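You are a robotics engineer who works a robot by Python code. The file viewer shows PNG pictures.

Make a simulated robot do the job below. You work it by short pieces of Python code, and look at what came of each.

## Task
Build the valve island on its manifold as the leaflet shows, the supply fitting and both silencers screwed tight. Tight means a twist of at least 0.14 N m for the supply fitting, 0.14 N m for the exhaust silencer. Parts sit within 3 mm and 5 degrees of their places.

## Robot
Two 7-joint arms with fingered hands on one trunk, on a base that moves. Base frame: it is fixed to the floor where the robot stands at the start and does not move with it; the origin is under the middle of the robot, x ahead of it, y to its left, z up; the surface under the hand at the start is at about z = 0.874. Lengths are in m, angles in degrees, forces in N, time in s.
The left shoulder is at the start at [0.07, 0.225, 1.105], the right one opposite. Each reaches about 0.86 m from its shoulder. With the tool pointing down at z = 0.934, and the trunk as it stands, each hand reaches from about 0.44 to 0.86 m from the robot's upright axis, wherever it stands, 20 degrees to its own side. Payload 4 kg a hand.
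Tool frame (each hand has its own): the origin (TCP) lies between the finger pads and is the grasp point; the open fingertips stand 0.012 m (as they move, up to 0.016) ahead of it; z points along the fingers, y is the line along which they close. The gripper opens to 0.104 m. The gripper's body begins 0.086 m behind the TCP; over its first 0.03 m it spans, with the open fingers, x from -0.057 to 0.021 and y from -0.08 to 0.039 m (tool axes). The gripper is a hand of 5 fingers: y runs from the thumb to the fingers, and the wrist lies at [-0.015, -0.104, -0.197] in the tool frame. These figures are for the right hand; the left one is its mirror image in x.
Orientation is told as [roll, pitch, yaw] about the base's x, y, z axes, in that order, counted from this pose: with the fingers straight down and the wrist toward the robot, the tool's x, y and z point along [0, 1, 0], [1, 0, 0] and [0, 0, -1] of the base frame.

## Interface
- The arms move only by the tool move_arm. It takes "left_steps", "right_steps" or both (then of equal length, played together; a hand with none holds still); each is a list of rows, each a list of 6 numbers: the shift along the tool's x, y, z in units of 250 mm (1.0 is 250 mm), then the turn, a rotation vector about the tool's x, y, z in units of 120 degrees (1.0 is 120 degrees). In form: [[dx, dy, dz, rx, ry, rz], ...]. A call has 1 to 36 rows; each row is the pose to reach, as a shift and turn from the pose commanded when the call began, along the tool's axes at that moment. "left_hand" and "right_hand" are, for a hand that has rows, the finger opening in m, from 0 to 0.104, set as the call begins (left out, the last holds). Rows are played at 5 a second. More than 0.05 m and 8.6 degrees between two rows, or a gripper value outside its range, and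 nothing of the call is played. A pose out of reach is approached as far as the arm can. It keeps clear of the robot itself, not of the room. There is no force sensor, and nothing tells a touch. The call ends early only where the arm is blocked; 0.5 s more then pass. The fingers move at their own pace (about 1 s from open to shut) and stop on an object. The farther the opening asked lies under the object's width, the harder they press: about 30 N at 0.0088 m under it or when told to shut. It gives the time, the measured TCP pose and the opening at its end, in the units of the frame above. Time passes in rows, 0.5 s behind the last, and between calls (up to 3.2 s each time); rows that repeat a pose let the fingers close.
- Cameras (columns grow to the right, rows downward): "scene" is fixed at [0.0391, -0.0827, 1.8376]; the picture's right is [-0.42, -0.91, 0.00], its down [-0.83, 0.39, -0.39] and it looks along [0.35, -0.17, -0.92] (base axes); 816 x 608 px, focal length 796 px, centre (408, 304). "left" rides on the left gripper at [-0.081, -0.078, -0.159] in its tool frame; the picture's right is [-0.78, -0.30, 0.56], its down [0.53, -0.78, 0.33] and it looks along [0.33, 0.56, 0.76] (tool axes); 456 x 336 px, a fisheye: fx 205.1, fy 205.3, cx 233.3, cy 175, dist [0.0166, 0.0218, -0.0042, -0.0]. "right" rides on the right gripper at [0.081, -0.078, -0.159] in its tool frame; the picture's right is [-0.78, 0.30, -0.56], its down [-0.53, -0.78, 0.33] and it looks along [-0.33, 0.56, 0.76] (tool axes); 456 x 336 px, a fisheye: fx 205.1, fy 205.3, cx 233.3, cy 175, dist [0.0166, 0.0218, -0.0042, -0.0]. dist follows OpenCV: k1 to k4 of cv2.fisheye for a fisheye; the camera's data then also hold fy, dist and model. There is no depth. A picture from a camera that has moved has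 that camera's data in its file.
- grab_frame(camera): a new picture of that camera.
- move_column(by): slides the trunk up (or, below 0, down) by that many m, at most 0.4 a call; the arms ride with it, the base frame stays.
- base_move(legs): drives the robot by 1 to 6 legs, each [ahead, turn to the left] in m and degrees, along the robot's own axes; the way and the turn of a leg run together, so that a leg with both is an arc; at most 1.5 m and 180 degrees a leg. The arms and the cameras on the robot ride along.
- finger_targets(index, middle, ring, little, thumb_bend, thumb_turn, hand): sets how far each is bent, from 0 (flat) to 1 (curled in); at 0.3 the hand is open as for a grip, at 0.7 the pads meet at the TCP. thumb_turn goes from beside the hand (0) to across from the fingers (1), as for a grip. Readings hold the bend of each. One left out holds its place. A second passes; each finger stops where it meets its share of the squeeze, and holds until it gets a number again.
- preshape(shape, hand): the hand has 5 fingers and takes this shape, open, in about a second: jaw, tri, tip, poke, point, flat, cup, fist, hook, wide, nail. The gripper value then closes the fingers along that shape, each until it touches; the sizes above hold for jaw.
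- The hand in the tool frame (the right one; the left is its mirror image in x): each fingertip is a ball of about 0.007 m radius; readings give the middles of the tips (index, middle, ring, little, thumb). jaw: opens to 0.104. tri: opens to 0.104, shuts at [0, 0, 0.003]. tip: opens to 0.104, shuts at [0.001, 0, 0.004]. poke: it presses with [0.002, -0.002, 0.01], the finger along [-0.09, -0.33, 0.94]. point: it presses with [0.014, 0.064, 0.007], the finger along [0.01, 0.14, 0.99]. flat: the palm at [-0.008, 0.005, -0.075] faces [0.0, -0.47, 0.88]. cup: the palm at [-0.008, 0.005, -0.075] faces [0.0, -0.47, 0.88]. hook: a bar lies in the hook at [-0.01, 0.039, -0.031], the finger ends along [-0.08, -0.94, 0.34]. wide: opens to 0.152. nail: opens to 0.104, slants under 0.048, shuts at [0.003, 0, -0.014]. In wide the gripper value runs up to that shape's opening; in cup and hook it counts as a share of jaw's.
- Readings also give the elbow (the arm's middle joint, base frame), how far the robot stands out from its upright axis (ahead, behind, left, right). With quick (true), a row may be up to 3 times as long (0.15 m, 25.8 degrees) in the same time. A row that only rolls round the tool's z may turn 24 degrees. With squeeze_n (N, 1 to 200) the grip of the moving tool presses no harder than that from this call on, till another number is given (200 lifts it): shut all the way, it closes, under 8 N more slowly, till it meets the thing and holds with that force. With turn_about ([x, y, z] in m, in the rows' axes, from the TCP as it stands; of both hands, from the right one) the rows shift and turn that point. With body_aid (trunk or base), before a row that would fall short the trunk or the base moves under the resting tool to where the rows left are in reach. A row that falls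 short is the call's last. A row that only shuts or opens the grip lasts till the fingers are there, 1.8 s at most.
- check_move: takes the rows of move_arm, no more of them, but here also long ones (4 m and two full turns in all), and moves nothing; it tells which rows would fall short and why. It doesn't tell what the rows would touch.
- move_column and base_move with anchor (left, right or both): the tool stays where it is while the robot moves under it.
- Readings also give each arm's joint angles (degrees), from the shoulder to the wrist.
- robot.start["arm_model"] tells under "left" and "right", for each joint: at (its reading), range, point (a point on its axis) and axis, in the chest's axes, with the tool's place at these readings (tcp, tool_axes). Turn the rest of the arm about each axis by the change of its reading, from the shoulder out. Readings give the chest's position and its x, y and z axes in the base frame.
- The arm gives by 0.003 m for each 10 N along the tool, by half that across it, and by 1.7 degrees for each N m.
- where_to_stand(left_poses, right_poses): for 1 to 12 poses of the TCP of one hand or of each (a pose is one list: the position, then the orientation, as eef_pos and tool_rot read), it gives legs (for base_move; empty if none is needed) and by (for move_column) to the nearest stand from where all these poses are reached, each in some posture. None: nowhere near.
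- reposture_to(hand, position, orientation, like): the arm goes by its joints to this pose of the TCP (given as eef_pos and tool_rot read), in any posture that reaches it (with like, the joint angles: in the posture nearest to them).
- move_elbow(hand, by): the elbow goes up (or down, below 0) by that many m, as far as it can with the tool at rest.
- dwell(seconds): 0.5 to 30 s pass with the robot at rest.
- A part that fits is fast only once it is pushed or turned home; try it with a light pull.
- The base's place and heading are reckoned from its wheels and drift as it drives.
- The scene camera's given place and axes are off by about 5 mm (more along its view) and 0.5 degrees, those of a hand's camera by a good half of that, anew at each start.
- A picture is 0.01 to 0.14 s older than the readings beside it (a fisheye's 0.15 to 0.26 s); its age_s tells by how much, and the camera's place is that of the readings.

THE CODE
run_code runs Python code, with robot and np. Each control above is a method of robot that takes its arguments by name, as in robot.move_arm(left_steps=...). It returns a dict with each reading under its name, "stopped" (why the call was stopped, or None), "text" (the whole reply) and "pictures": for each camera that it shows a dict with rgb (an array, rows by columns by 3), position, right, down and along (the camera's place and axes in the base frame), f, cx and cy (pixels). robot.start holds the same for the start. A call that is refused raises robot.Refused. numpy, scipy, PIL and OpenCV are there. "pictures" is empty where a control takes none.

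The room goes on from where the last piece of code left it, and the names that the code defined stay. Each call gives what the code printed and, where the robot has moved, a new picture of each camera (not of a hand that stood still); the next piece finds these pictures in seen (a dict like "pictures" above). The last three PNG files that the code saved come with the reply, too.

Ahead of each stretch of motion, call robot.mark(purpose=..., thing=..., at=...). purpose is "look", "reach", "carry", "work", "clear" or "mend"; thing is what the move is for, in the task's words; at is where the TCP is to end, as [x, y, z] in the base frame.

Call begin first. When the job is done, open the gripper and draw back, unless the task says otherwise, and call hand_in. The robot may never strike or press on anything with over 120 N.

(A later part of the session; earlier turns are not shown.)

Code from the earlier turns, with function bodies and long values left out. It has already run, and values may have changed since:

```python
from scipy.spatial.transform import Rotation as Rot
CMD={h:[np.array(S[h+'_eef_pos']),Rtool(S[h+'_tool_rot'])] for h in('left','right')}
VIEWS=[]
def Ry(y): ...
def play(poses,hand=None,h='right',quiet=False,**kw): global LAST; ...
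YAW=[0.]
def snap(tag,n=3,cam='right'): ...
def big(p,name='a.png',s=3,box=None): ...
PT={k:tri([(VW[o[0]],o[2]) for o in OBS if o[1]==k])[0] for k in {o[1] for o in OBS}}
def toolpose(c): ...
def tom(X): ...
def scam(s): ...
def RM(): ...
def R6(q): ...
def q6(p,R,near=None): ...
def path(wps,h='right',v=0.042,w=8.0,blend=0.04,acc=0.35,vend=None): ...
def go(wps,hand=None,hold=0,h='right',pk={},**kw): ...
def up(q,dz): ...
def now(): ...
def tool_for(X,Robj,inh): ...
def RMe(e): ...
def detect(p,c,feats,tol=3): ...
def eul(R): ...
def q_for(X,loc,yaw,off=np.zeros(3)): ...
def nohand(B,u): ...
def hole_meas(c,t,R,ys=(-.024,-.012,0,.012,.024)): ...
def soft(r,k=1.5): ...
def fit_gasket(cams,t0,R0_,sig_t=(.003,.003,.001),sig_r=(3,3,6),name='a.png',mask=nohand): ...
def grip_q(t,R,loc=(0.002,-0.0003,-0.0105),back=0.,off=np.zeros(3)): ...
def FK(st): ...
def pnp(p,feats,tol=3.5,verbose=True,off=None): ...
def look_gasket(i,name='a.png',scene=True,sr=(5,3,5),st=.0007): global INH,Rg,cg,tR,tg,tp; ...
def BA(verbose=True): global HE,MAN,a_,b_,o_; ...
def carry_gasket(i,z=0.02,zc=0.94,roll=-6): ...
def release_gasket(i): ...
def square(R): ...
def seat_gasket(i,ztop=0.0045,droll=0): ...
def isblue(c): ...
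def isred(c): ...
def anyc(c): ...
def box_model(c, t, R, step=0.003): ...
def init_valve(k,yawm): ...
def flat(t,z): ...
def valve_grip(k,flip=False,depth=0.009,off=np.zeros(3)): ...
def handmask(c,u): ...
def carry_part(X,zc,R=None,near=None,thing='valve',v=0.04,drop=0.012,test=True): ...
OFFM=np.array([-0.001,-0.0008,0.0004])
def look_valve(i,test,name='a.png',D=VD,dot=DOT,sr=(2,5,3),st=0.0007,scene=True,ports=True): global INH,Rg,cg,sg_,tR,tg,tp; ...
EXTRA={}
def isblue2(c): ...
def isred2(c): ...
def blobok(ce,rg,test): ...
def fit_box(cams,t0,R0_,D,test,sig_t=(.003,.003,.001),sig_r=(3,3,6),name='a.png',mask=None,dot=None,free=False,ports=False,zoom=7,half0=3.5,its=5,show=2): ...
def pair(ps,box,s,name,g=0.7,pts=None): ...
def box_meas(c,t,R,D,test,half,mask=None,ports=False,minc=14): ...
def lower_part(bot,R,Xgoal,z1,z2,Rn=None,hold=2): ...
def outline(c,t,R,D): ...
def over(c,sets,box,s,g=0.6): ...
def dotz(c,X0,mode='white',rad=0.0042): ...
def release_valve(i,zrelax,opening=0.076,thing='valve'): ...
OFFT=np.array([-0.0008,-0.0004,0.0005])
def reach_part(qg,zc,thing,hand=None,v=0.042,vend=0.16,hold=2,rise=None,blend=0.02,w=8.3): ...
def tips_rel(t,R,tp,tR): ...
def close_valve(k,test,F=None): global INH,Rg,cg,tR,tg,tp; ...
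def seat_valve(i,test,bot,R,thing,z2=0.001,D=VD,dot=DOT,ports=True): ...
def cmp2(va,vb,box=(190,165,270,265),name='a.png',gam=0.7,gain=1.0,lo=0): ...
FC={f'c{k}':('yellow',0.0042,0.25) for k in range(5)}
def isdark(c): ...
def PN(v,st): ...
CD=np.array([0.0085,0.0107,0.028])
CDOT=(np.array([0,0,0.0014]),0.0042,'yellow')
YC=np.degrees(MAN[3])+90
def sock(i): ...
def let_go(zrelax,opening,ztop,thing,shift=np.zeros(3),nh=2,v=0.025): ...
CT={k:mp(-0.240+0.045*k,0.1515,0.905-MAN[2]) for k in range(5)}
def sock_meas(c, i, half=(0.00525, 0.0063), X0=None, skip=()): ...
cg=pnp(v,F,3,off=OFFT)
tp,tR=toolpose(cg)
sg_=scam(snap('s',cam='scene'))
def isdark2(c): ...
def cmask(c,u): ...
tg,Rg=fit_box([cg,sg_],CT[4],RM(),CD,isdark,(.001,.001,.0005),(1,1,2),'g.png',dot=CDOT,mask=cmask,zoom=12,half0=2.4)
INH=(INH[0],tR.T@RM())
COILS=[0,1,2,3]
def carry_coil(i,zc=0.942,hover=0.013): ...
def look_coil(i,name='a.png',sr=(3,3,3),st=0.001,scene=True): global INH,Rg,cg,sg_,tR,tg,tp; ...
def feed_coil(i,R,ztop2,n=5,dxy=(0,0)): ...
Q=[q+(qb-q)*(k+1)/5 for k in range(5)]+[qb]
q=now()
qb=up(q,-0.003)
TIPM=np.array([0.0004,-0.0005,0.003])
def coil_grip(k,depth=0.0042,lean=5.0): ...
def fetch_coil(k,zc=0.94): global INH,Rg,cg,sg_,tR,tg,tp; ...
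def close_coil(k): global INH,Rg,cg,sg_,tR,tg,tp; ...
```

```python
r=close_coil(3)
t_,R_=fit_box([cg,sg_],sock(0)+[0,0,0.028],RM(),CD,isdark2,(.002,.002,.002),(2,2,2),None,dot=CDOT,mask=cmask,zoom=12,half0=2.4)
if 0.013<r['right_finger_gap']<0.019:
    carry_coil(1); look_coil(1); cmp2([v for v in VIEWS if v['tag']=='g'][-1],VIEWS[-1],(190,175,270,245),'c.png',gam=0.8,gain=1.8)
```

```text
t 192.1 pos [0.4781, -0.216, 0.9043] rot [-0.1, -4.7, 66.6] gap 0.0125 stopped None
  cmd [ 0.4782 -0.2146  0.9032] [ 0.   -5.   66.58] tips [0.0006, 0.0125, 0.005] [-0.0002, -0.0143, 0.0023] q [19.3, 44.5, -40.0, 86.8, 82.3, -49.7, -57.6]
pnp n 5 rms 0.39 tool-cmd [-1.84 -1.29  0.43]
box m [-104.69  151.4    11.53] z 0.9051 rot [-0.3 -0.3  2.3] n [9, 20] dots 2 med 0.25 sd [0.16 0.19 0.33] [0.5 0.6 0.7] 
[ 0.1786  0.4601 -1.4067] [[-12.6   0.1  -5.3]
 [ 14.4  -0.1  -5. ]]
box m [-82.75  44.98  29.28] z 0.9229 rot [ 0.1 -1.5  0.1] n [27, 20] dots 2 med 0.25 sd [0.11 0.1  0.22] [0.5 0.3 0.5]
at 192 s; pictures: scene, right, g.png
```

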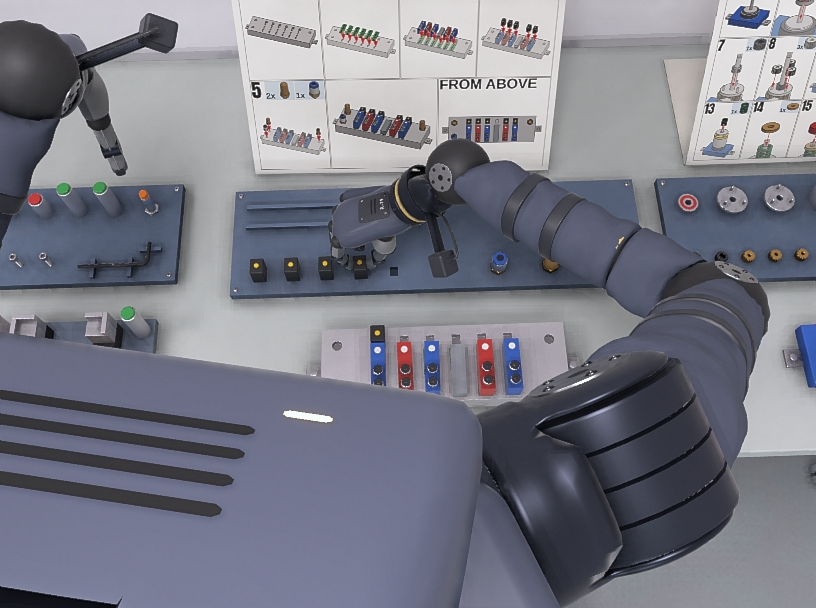

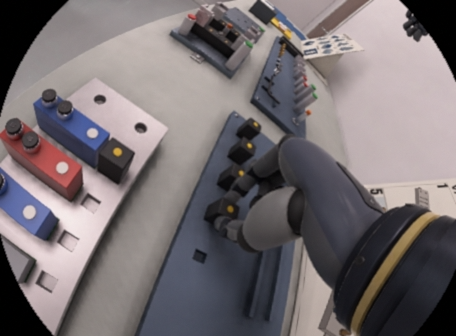

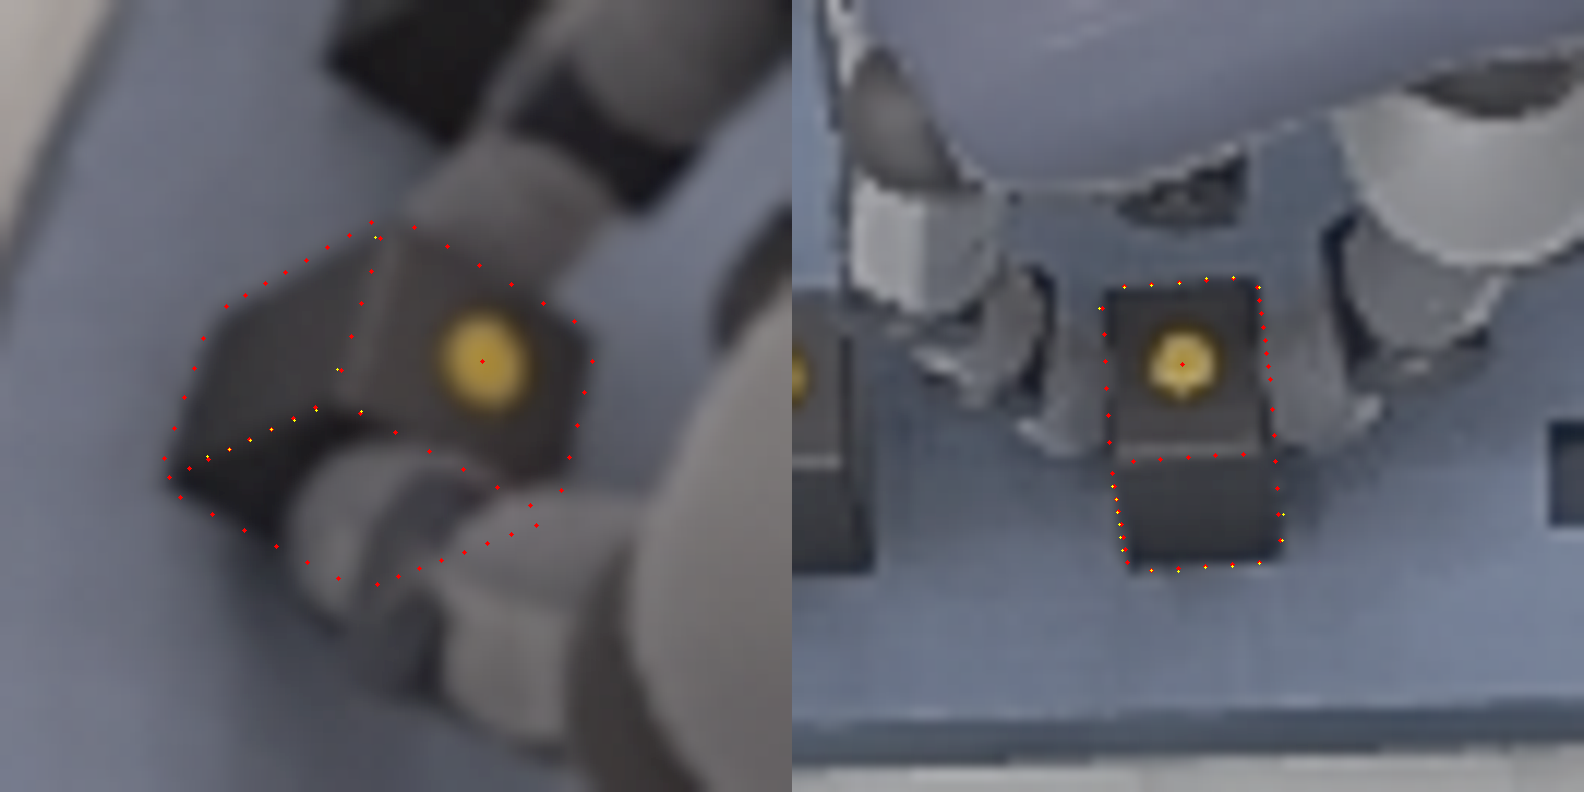

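```python
PT['m0']=t_+R_@CDOT[0]; EXTRA['m0']=('yellow',0.0042,0.4)
INH=(INH[0],tR.T@RMe([-0.1,-0.2,1.6]))
carry_coil(1); look_coil(1,sr=(1.5,1.5,2)); cmp2([v for v in VIEWS if v['tag']=='g'][-1],VIEWS[-1],(190,175,270,245),'c.png',gam=0.8,gain=1.8)
```

```text
t 194.7 pos [0.3576, -0.2235, 0.9328] rot [-0.5, -5.1, 65.3] gap 0.0124 stopped None
  cmd [ 0.3577 -0.2234  0.9327] [-0.4  -4.95 65.18] tips [0.002, 0.0133, 0.0042] [0.0011, -0.0137, 0.0033] q [-0.8, 62.0, -36.3, 112.9, 76.7, -36.5, -44.4]
pnp n 4 rms 0.22 tool-cmd [-1.03 -0.7   0.41]
box m [-49.67  44.62  40.73] z 0.9343 rot [0.9 0.5 0.4] n [10, 11] dots 2 med 0.19 sd [0.15 0.19 0.37] [0.7 0.8 0.8] 
top err [-0.17 -0.28 40.73] peg err [-0.48  0.31  4.74] inh [ 0.39  0.52 -1.13] turned in hand [-0.5 -0.7 -0.3]
at 195 s; pictures: scene, right, a.png, c.png
```

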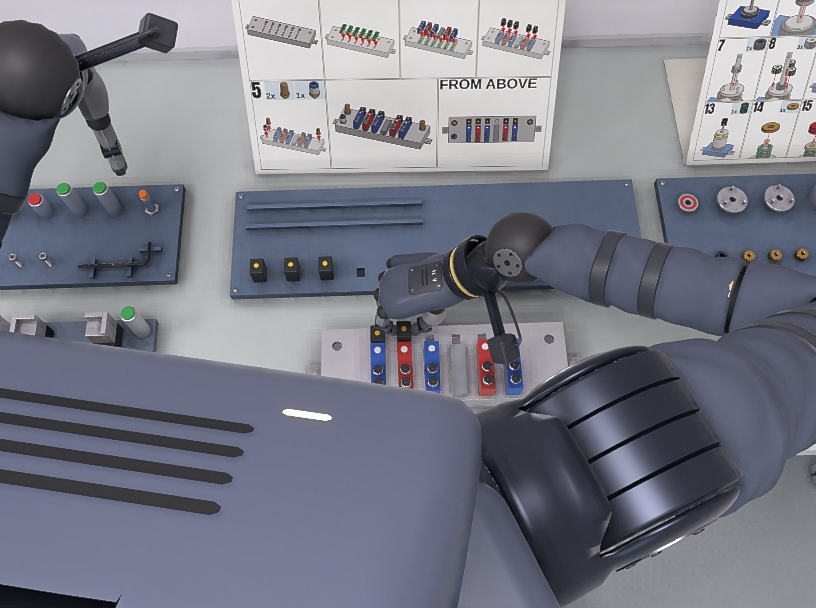

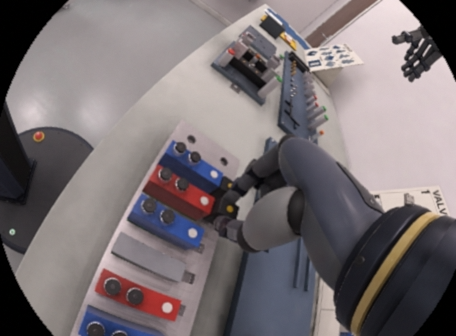

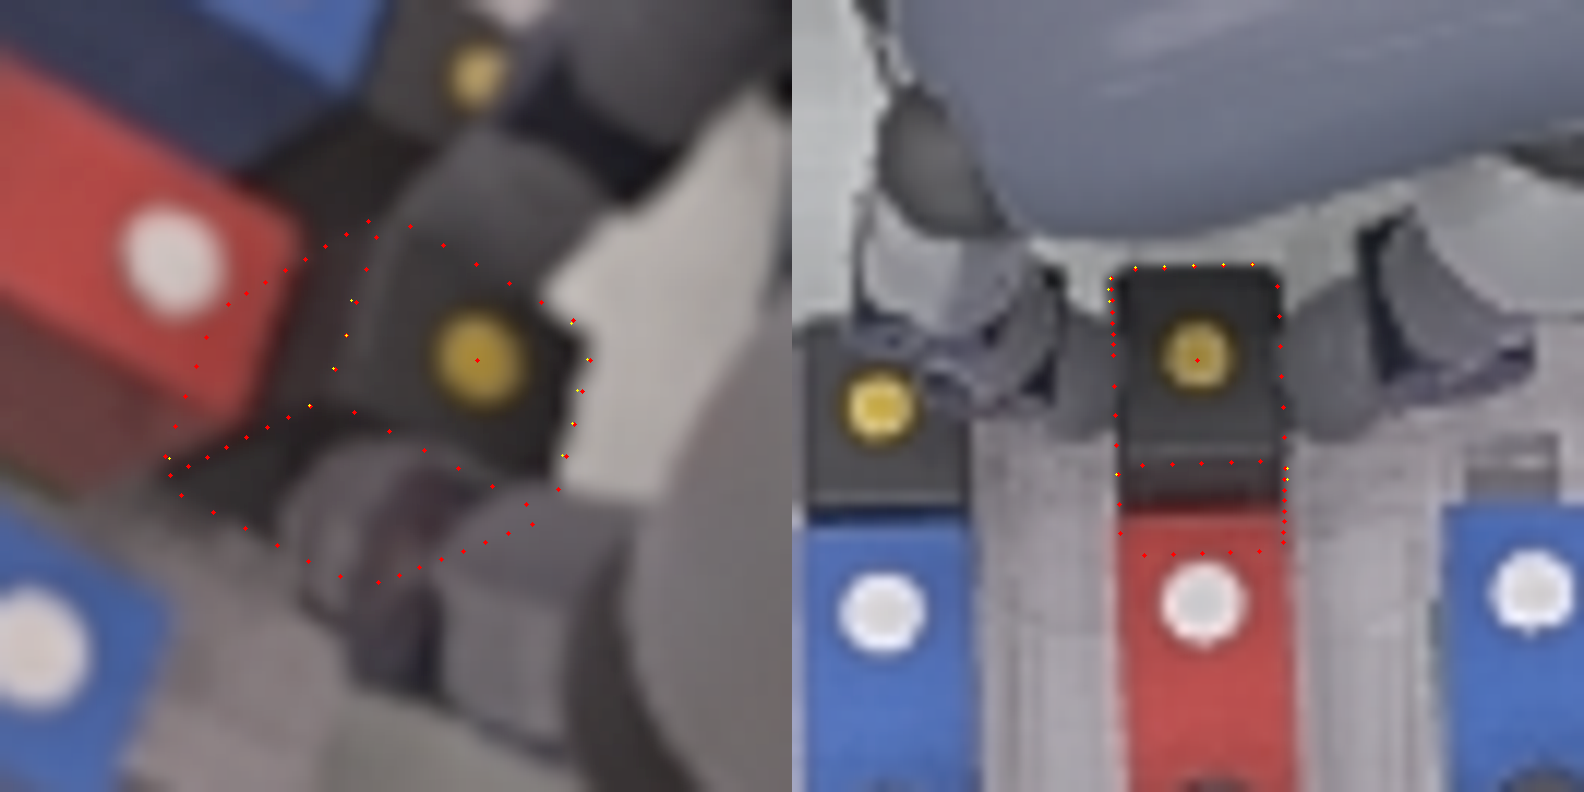

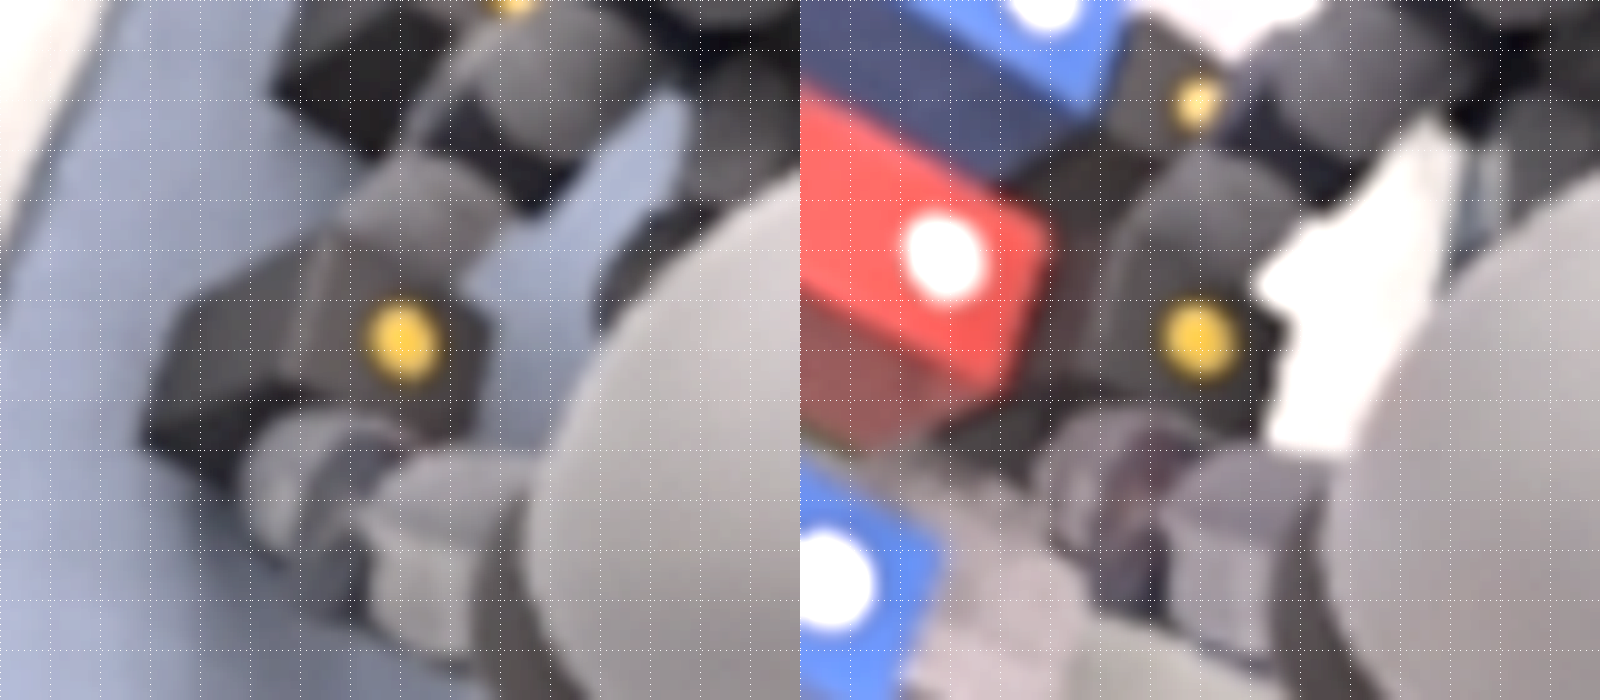

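```python
feed_coil(1,RMe([0.4,0.3,0.4]),0.0315,n=4); look_coil(1,sr=(1.5,1.5,2))
print(dotz(sg_,PT['m0'],'yellow'))
```

```text
t 196.0 pos [0.3599, -0.2242, 0.9232] rot [0.0, -4.5, 64.7] gap 0.0124 stopped None
  cmd [ 0.3579 -0.2237  0.9235] [-0.01 -4.64 64.75] tips [0.002, 0.0133, 0.0042] [0.002, -0.0136, 0.0032] q [-0.5, 60.8, -36.9, 111.3, 76.3, -36.8, -44.5]
pnp n 4 rms 0.25 tool-cmd [-0.73 -1.07  0.64]
box m [-49.04  44.47  31.9 ] z 0.9255 rot [ 1.  -0.7 -1.5] n [7, 3] dots 2 med 0.3 sd [0.19 0.23 0.41] [0.8 1.3 1.2] 
top err [ 0.46 -0.43 31.9 ] peg err [ 0.92  0.17 -4.09] inh [ 1.24  0.28 -1.33] turned in hand [ 0.7 -0.8  1.3]
(np.float64(-0.88), array([ 0.01, -0.  ]))
at 196 s; pictures: scene, right, a.png
```

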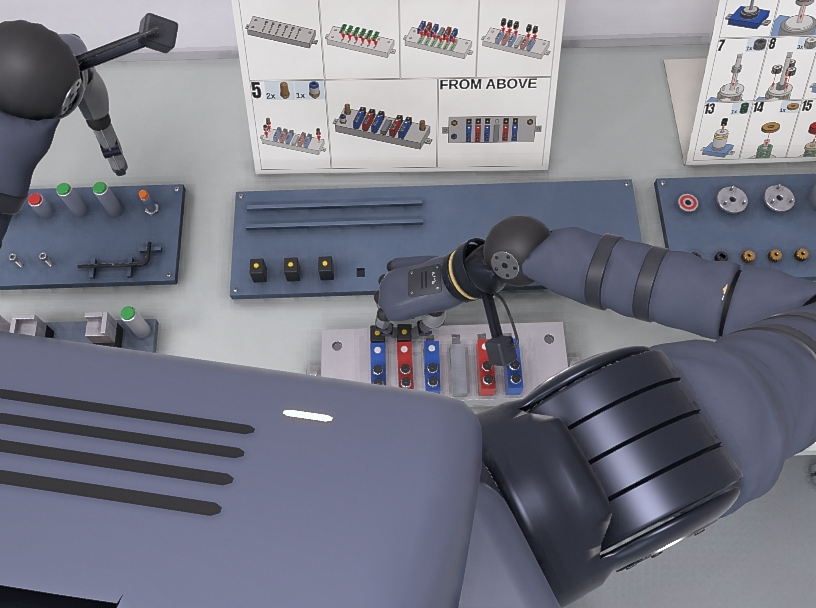

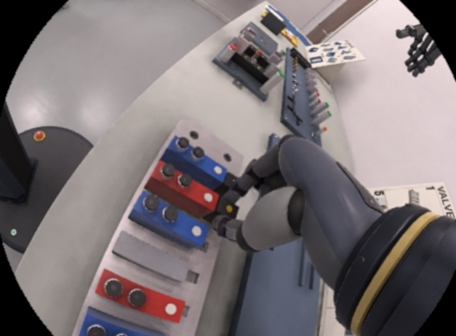

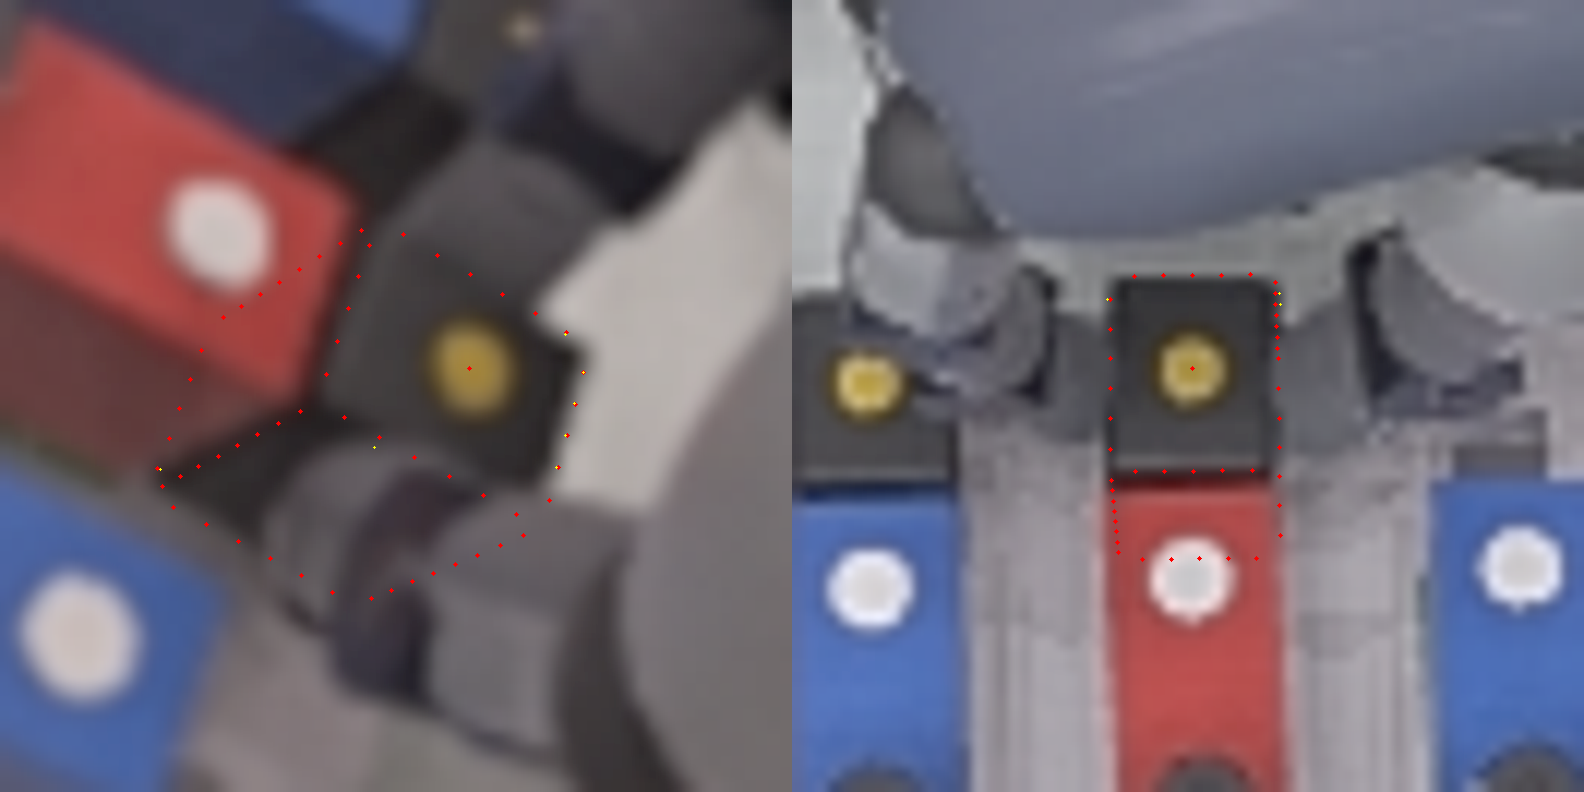

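```python
def push_coil(i,dz):
    q=now(); qb=up(q,-dz); e=tom(tg)-tom(sock(i)); qb[:3]-=RM()@[e[0]*0.6,e[1]*0.6,0]
    robot.mark(purpose='work',thing='coil',at=list(map(float,qb[:3])))
    Q=[q+(qb-q)*(k+1)/4 for k in range(4)]+[qb]
    r=play([(x[:3],R6(x)) for x in Q]); look_coil(i,sr=(1.5,1.5,2)); print(tp); return r
EXTRA.pop('m0')
push_coil(1,0.0068); print(dotz(sg_,PT['m0'],'yellow'))
```

```text
t 197.1 pos [0.3588, -0.2241, 0.9208] rot [-0.1, -4.6, 64.7] gap 0.0125 stopped None
  cmd [ 0.3583 -0.2236  0.9167] [-0.01 -4.64 64.75] tips [0.002, 0.0133, 0.0042] [0.002, -0.0136, 0.0032] q [-0.4, 60.3, -37.1, 110.7, 76.3, -36.5, -45.1]
pnp n 4 rms 0.23 tool-cmd [-0.9  -0.98  3.54]
box m [-49.56  45.03  28.14] z 0.9217 rot [ 0.8 -1.2 -1.1] n [11, 1] dots 2 med 0.38 sd [0.22 0.24 0.45] [0.8 0.7 1.3] 
top err [-0.06  0.13 28.14] peg err [ 0.7   0.61 -7.85] inh [ 0.75  0.54 -1.45] turned in hand [ 0.6  0.5 -0.3]
[ 0.3574 -0.2245  0.9202]
(np.float64(-2.08), array([ 0.23, -0.03]))
at 197 s; pictures: scene, right, a.png
```

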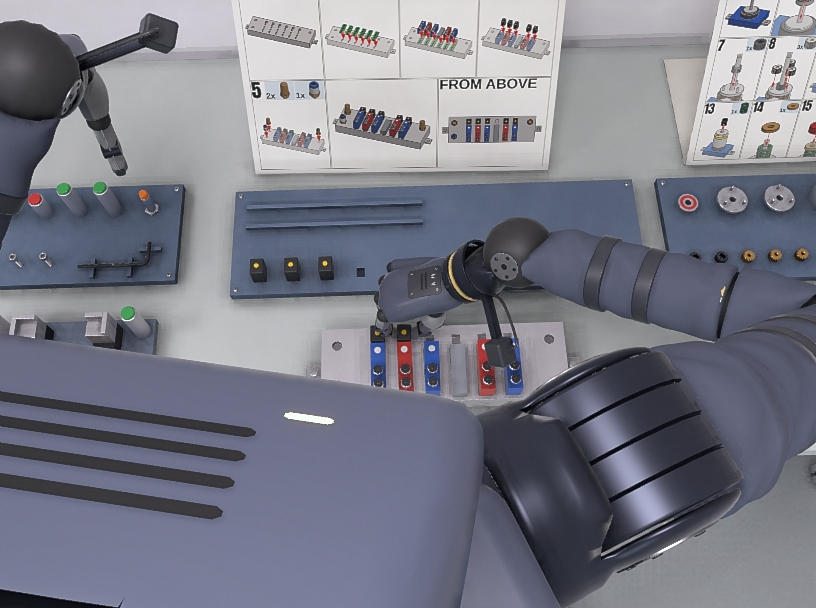

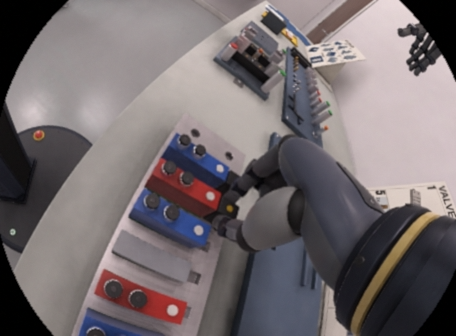

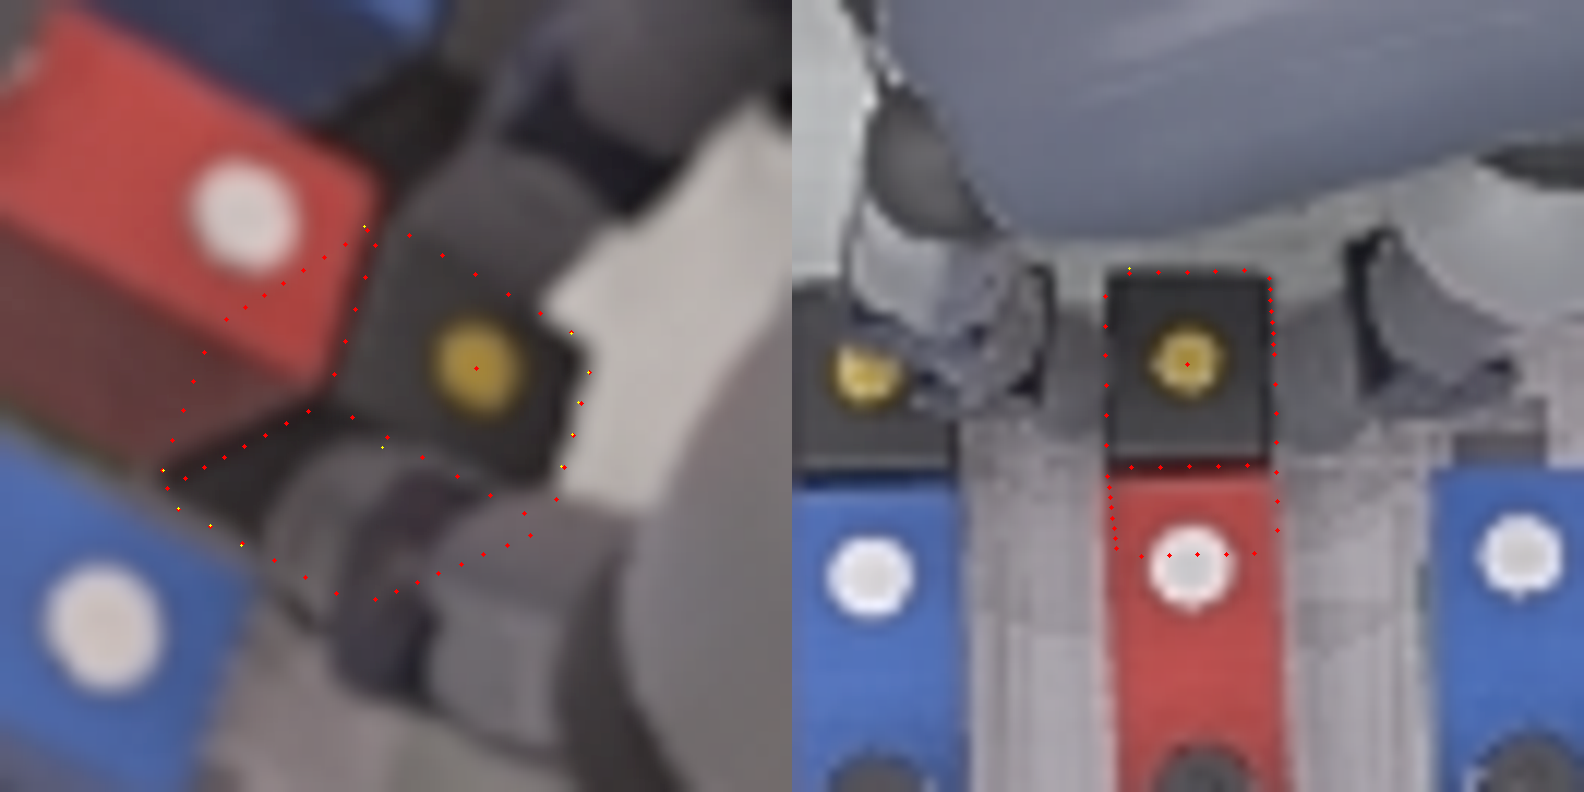

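```python
let_go(0.9203,0.0205,0.942,'coil',shift=RM()@[0.001,0,0])
fetch_coil(2)
r=close_coil(2)
for i in (0,1): t_,R_=fit_box([cg,sg_],sock(i)+[0,0,0.028],RM(),CD,isdark2,(.002,.002,.002),(2,2,2),None,dot=CDOT,mask=cmask,zoom=12,half0=2.4)
big(VIEWS[-1],'b.png',3)
```

```text
t 198.4 pos [0.3575, -0.2253, 0.9412] rot [0.0, -4.5, 64.8] gap 0.0178 stopped None
  cmd [ 0.3579 -0.2245  0.942 ] [-0.01 -4.64 64.75] tips [0.0014, 0.0171, 0.0046] [0.001, -0.0176, 0.0033] q [-0.6, 63.2, -35.8, 114.3, 76.4, -37.3, -42.1]
t 200.7 pos [0.4962, -0.1744, 0.9039] rot [0.1, -5.0, 66.3] gap 0.0233 stopped None
  cmd [ 0.4961 -0.1733  0.9032] [ 0.   -5.   66.58] tips [0.0, 0.0191, 0.0047] [0.0008, -0.0213, 0.0031] q [22.7, 38.7, -42.0, 84.9, 76.9, -50.4, -52.8]
pnp n 4 rms 0.22 tool-cmd [-2.15 -1.1   0.71]
[[-18.8  -0.3  -4.1]
 [ 21.6  -1.   -6. ]]
t 202.0 pos [0.4965, -0.1742, 0.9041] rot [0.0, -5.0, 66.3] gap 0.0095 stopped None
  cmd [ 0.4961 -0.1733  0.9032] [ 0.   -5.   66.58] tips [0.0014, 0.0127, 0.0049] [0.0006, -0.0146, 0.0025] q [22.8, 38.7, -42.0, 84.9, 76.9, -50.4, -52.7]
pnp n 2 rms 0.26 tool-cmd [-1.57 -1.06  0.47]
box m [-148.85  151.49   11.12] z 0.9047 rot [-0.2  0.9  1.4] n [8, 21] dots 2 med 0.35 sd [0.16 0.21 0.35] [0.6 0.6 0.7] 
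[ 0.2495 -0.7364 -1.0576] [[-13.8  -0.8  -5. ]
 [ 13.6  -0.7  -4.5]]
box m [-82.72  45.11  28.9 ] z 0.9225 rot [-0.  -1.1 -0.1] n [25, 19] dots 2 med 0.46 sd [0.09 0.09 0.31] [0.5 0.4 0.6] 
box m [-49.48  45.13  28.8 ] z 0.9224 rot [-0.6  0.7 -2.8] n [28, 15] dots 2 med 0.3 sd [0.06 0.09 0.34] [0.6 0.3 0.5]
at 202 s; pictures: scene, right, g.png, b.png
```

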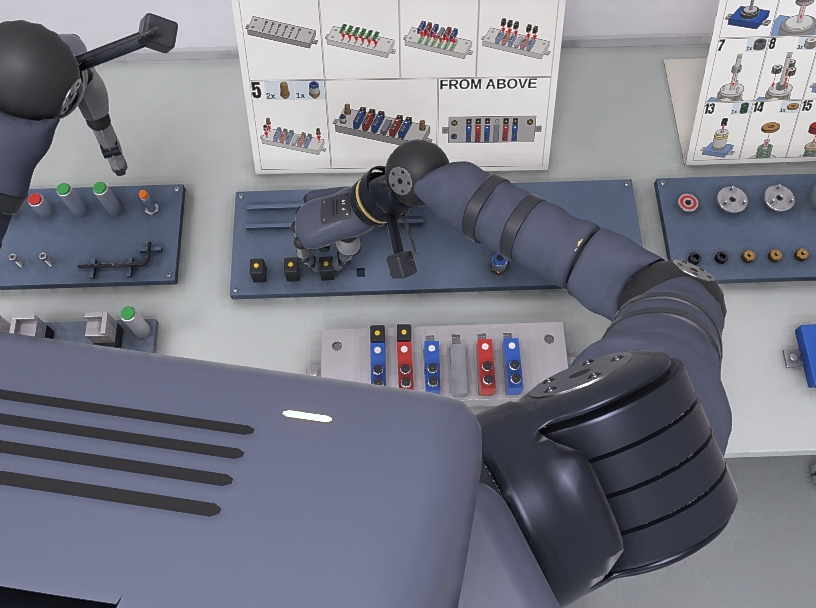

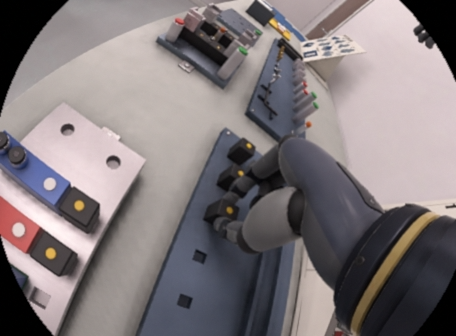

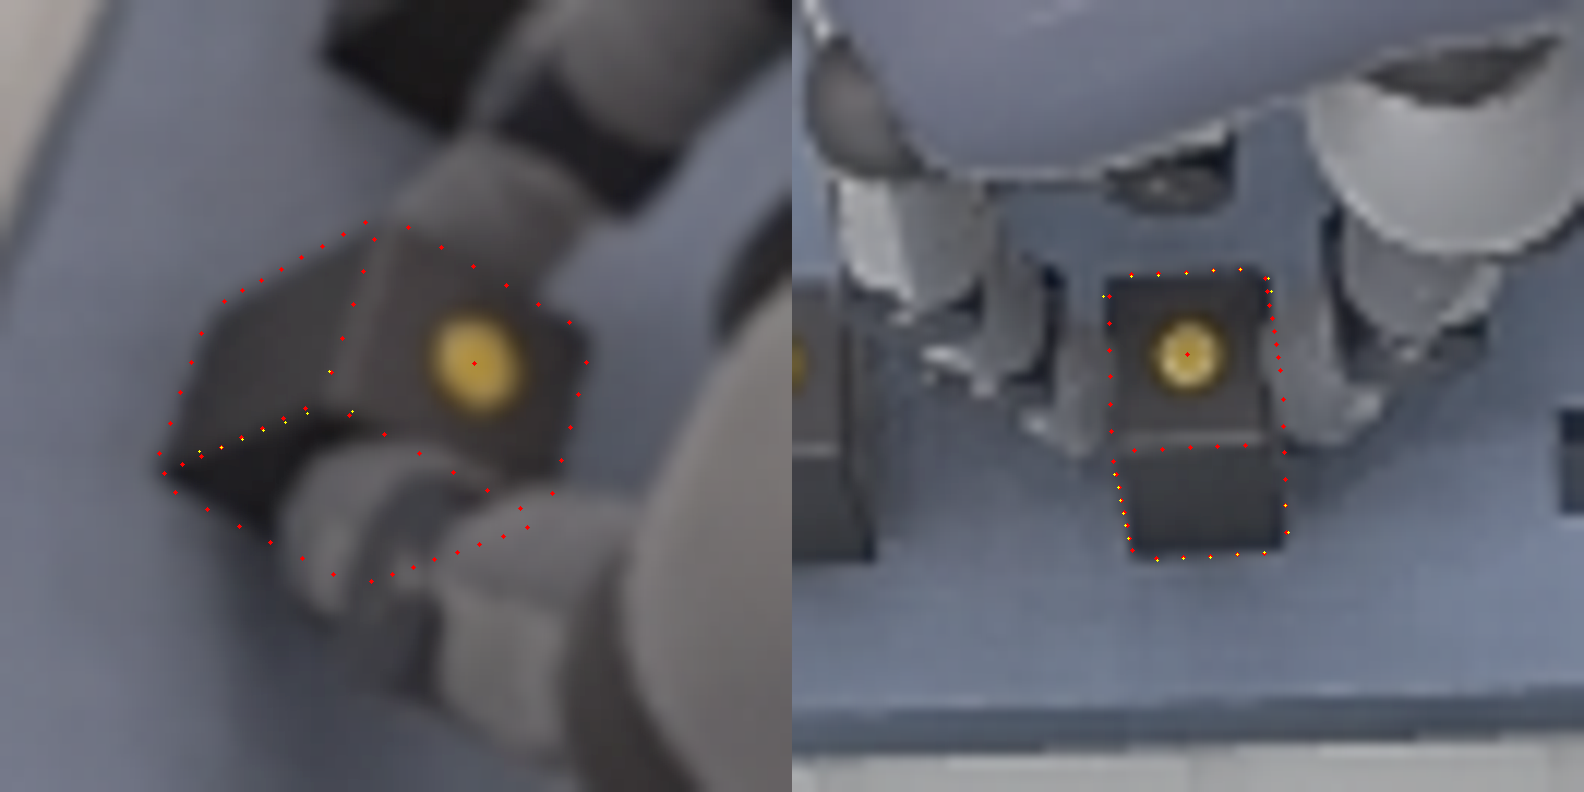

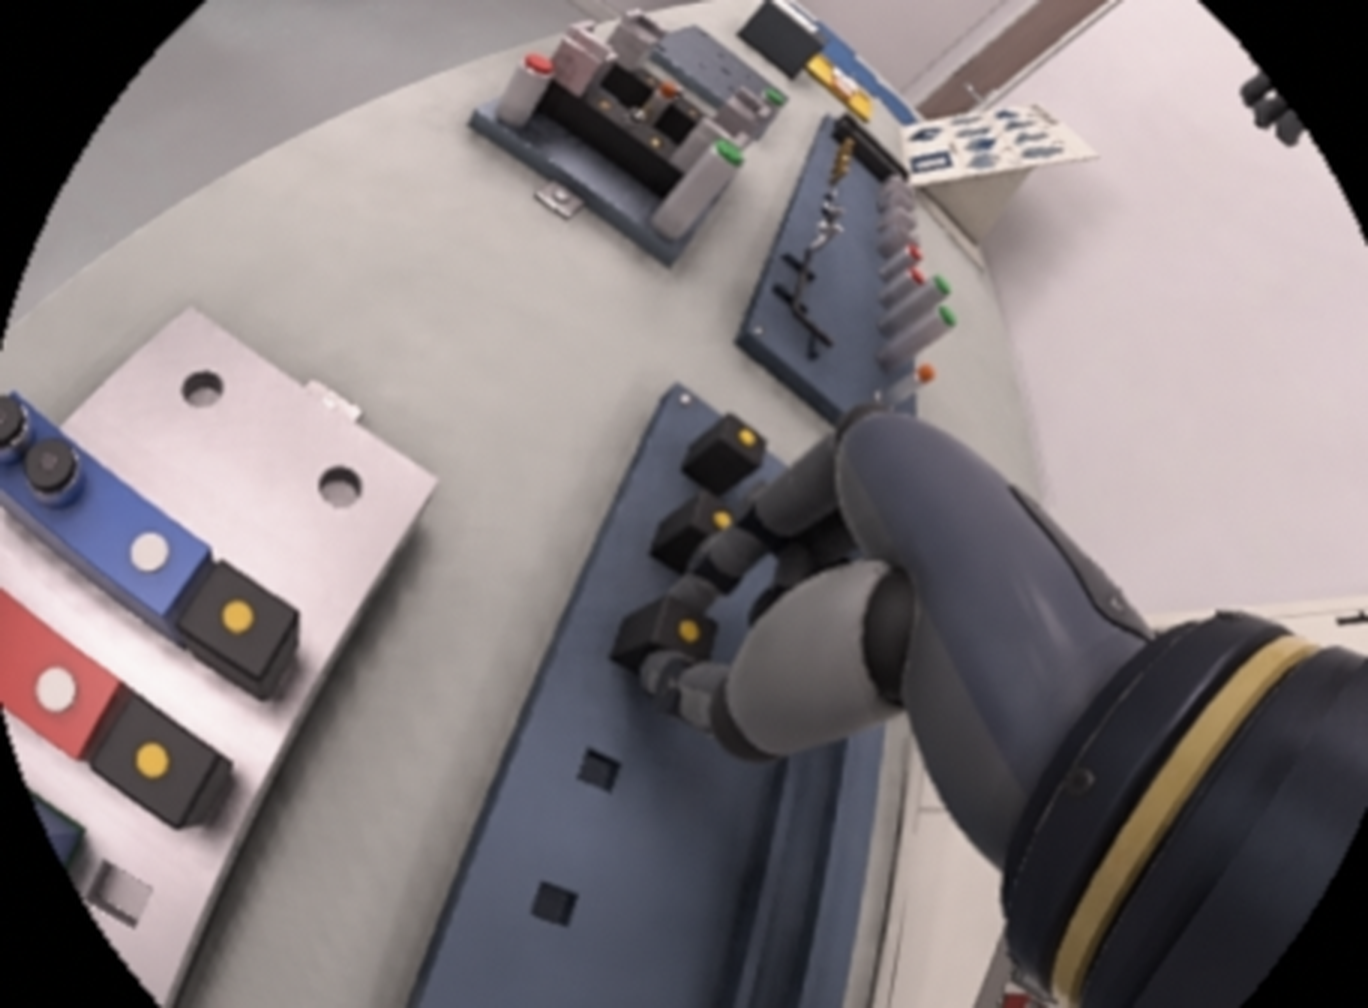

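```python
def carry_coil(i,zc=0.942,hover=0.013):
    X=sock(i)+[0,0,0.028+hover]; qT=tool_for(X-OFFM,RM(),INH)
    q=now(); q0=up(q,0.012); q1=q.copy(); q1[2]=zc; q2=qT.copy(); q2[2]=zc; q2[:3]+=RM()@[-0.006,0.045,0]; q3=qT.copy(); q3[:3]+=RM()@[0,0.002,0.004]
    robot.mark(purpose='carry',thing='coil',at=list(map(float,qT[:3]-[0,0,hover])))
    Q=[up(q,0.002),up(q,0.006),q0]; C0=CMD['right']; CMD['right']=[q0[:3],R6(q0)]
    Q+=list(path([q1,q2,q3,qT],v=0.035,acc=0.4,vend=0.2,blend=0.022)); CMD['right']=C0; Q+=[qT,qT]
    print(np.round(tom(np.array(Q)[:,:3])*1000).tolist())
    r=play([(x[:3],R6(x)) for x in Q]); YAW[0]=qT[3]; return r
SOCKB=0.045
INH=(INH[0],tR.T@RMe([-0.1,0.7,0.4]))
carry_coil(2); look_coil(2,sr=(1.5,1.5,2)); cmp2([v for v in VIEWS if v['tag']=='g'][-1],VIEWS[-1],(190,175,270,245),'c.png',gam=0.8,gain=1.8)
```

```text
[[-151.0, 153.0, 12.0], [-151.0, 153.0, 16.0], [-151.0, 153.0, 22.0], [-151.0, 153.0, 35.0], [-134.0, 144.0, 48.0], [-104.0, 130.0, 48.0], [-74.0, 115.0, 48.0], [-45.0, 101.0, 48.0], [-26.0, 83.0, 47.0], [-21.0, 64.0, 45.0], [-19.0, 51.0, 43.0], [-18.0, 46.0, 40.0], [-18.0, 46.0, 40.0], [-18.0, 46.0, 40.0]]
t 205.0 pos [0.3443, -0.2529, 0.9339] rot [-0.2, -4.5, 66.4] gap 0.0094 stopped None
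  cmd [ 0.3452 -0.2527  0.9332] [-0.12 -4.21 66.19] tips [0.0012, 0.0115, 0.0047] [0.001, -0.0153, 0.0032] q [-5.2, 66.2, -32.8, 112.2, 85.3, -35.6, -52.9]
pnp n 5 rms 0.21 tool-cmd [-1.32 -1.17  0.35]
box m [-15.67  44.95  40.67] z 0.9342 rot [ 0.6  1.  -0.6] n [11, 12] dots 2 med 0.24 sd [0.14 0.17 0.33] [0.7 0.8 0.7] 
top err [ 0.83 -0.05 40.67] peg err [0.23 0.31 4.67] inh [ 0.15 -1.11 -0.8 ] turned in hand [-0.8 -0.6  0.8]
at 205 s; pictures: scene, right, a.png, c.png
```

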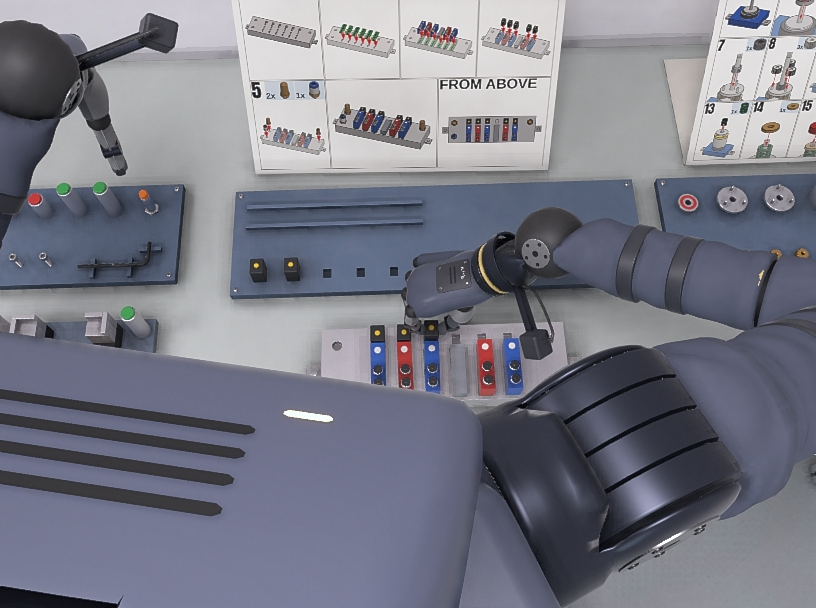

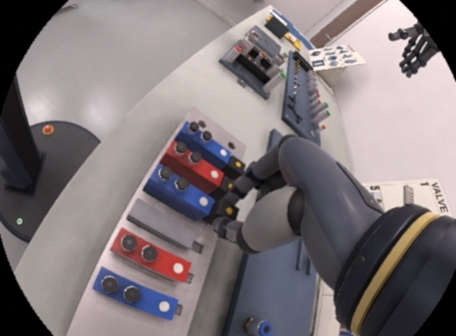

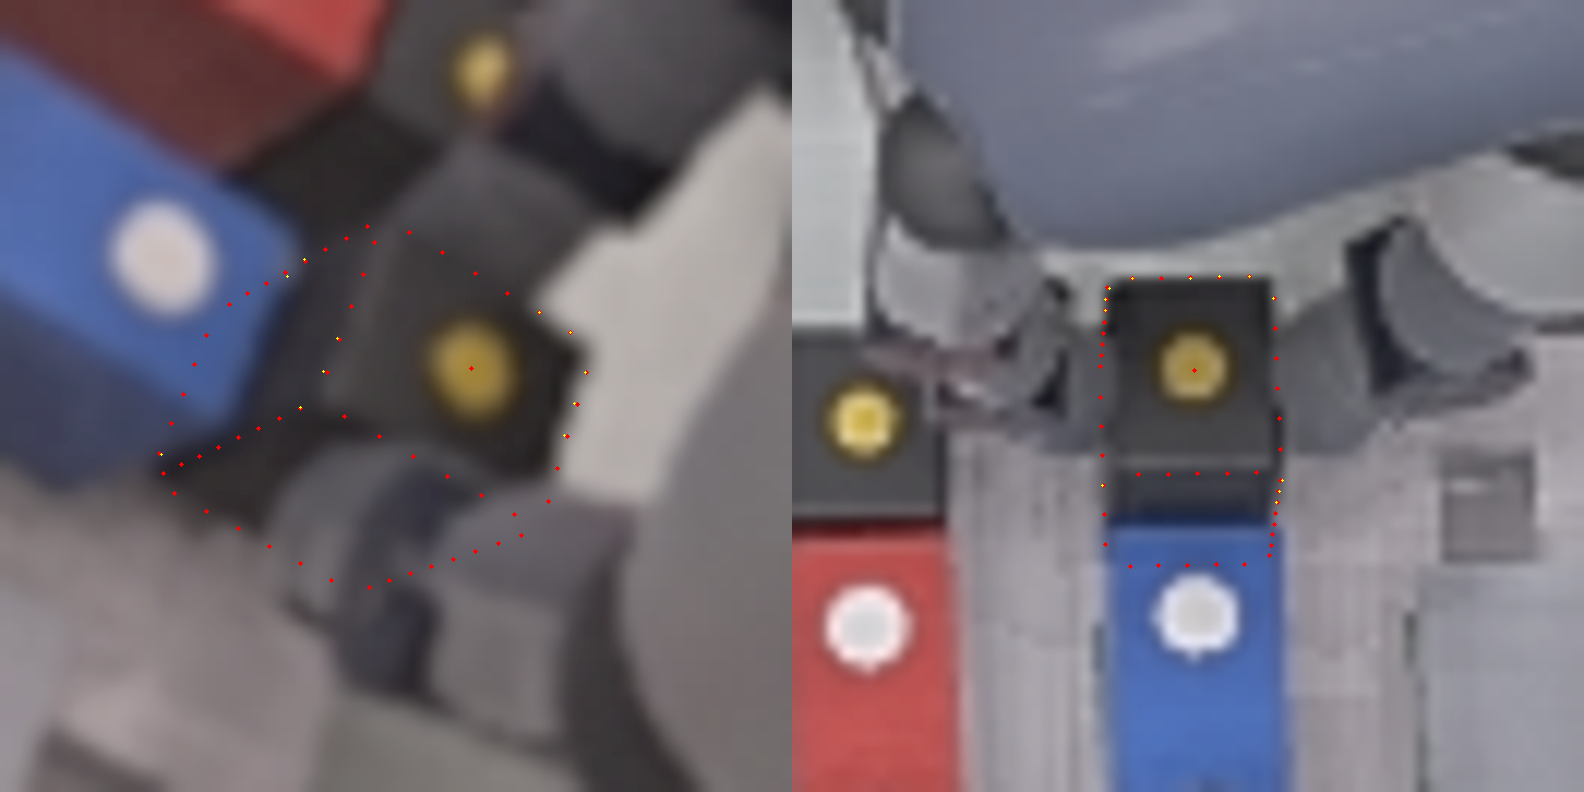

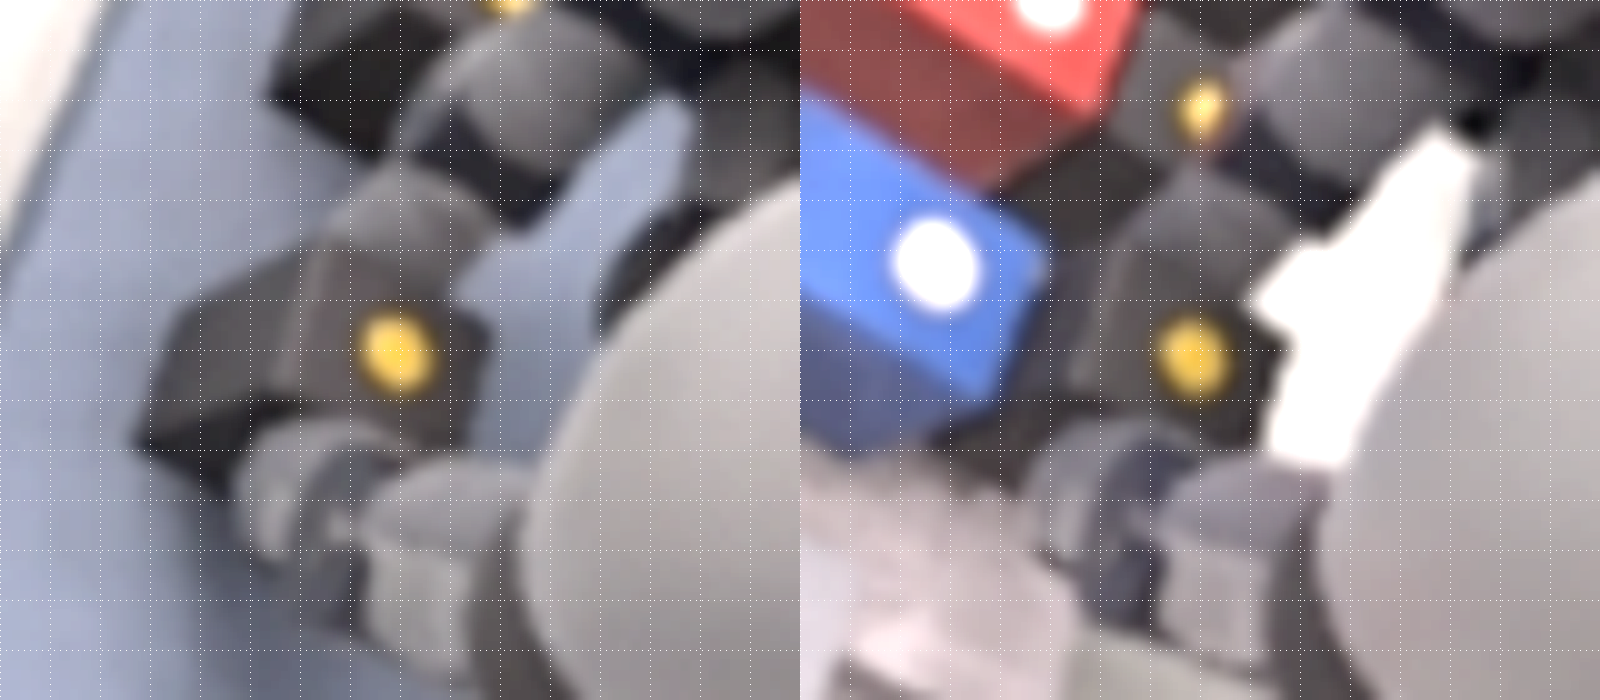

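```python
def insert_coil(i,R):
    feed_coil(i,R,0.0315,n=4); look_coil(i,sr=(1.5,1.5,2))
    lag=tp[2]-CMD['right'][0][2]
    if lag<0.0014 and tom(tg)[2]<0.0333: push_coil(i,tom(tg)[2]-0.0252); return True
    print('stopped: lag',lag); return False
ok=insert_coil(2,RMe([0.3,0.6,-0.6]))
```

```text
t 206.4 pos [0.3447, -0.2525, 0.9241] rot [0.0, -3.5, 66.9] gap 0.0094 stopped None
  cmd [ 0.3456 -0.252   0.924 ] [ 0.19 -3.61 66.77] tips [0.0012, 0.0115, 0.0047] [0.001, -0.0153, 0.0032] q [-4.2, 64.6, -33.9, 110.8, 83.6, -36.8, -52.8]
pnp n 5 rms 0.21 tool-cmd [-1.4  -1.25  0.24]
box m [-16.29  45.03  31.48] z 0.925 rot [ 0.3 -0.   0.9] n [7, 5] dots 2 med 0.21 sd [0.19 0.21 0.4 ] [0.8 1.2 1.2] 
top err [ 0.21  0.03 31.48] peg err [ 0.21  0.19 -4.52] inh [ 0.05 -1.22 -0.91] turned in hand [-0.1  0.3 -1. ]
t 207.5 pos [0.3443, -0.2518, 0.9207] rot [-0.1, -3.5, 66.8] gap 0.0099 stopped None
  cmd [ 0.3456 -0.2519  0.9177] [ 0.19 -3.61 66.77] tips [0.0011, 0.0109, 0.0034] [0.001, -0.0153, 0.0032] q [-4.0, 64.0, -34.1, 110.1, 83.5, -36.8, -53.3]
pnp n 5 rms 0.18 tool-cmd [-1.   -1.09  2.61]
box m [-16.71  45.11  28.31] z 0.9219 rot [-0.9 -0.2  0. ] n [7, 1] dots 2 med 0.28 sd [0.22 0.23 0.43] [1.2 1.3 1.3] 
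top err [-0.21  0.11 28.31] peg err [-0.1  -0.42 -7.68] inh [ 0.26 -1.19 -1.65] turned in hand [0.2 1.1 1. ]
[ 0.3446 -0.2529  0.9203]
at 208 s; pictures: scene, right, a.png
```

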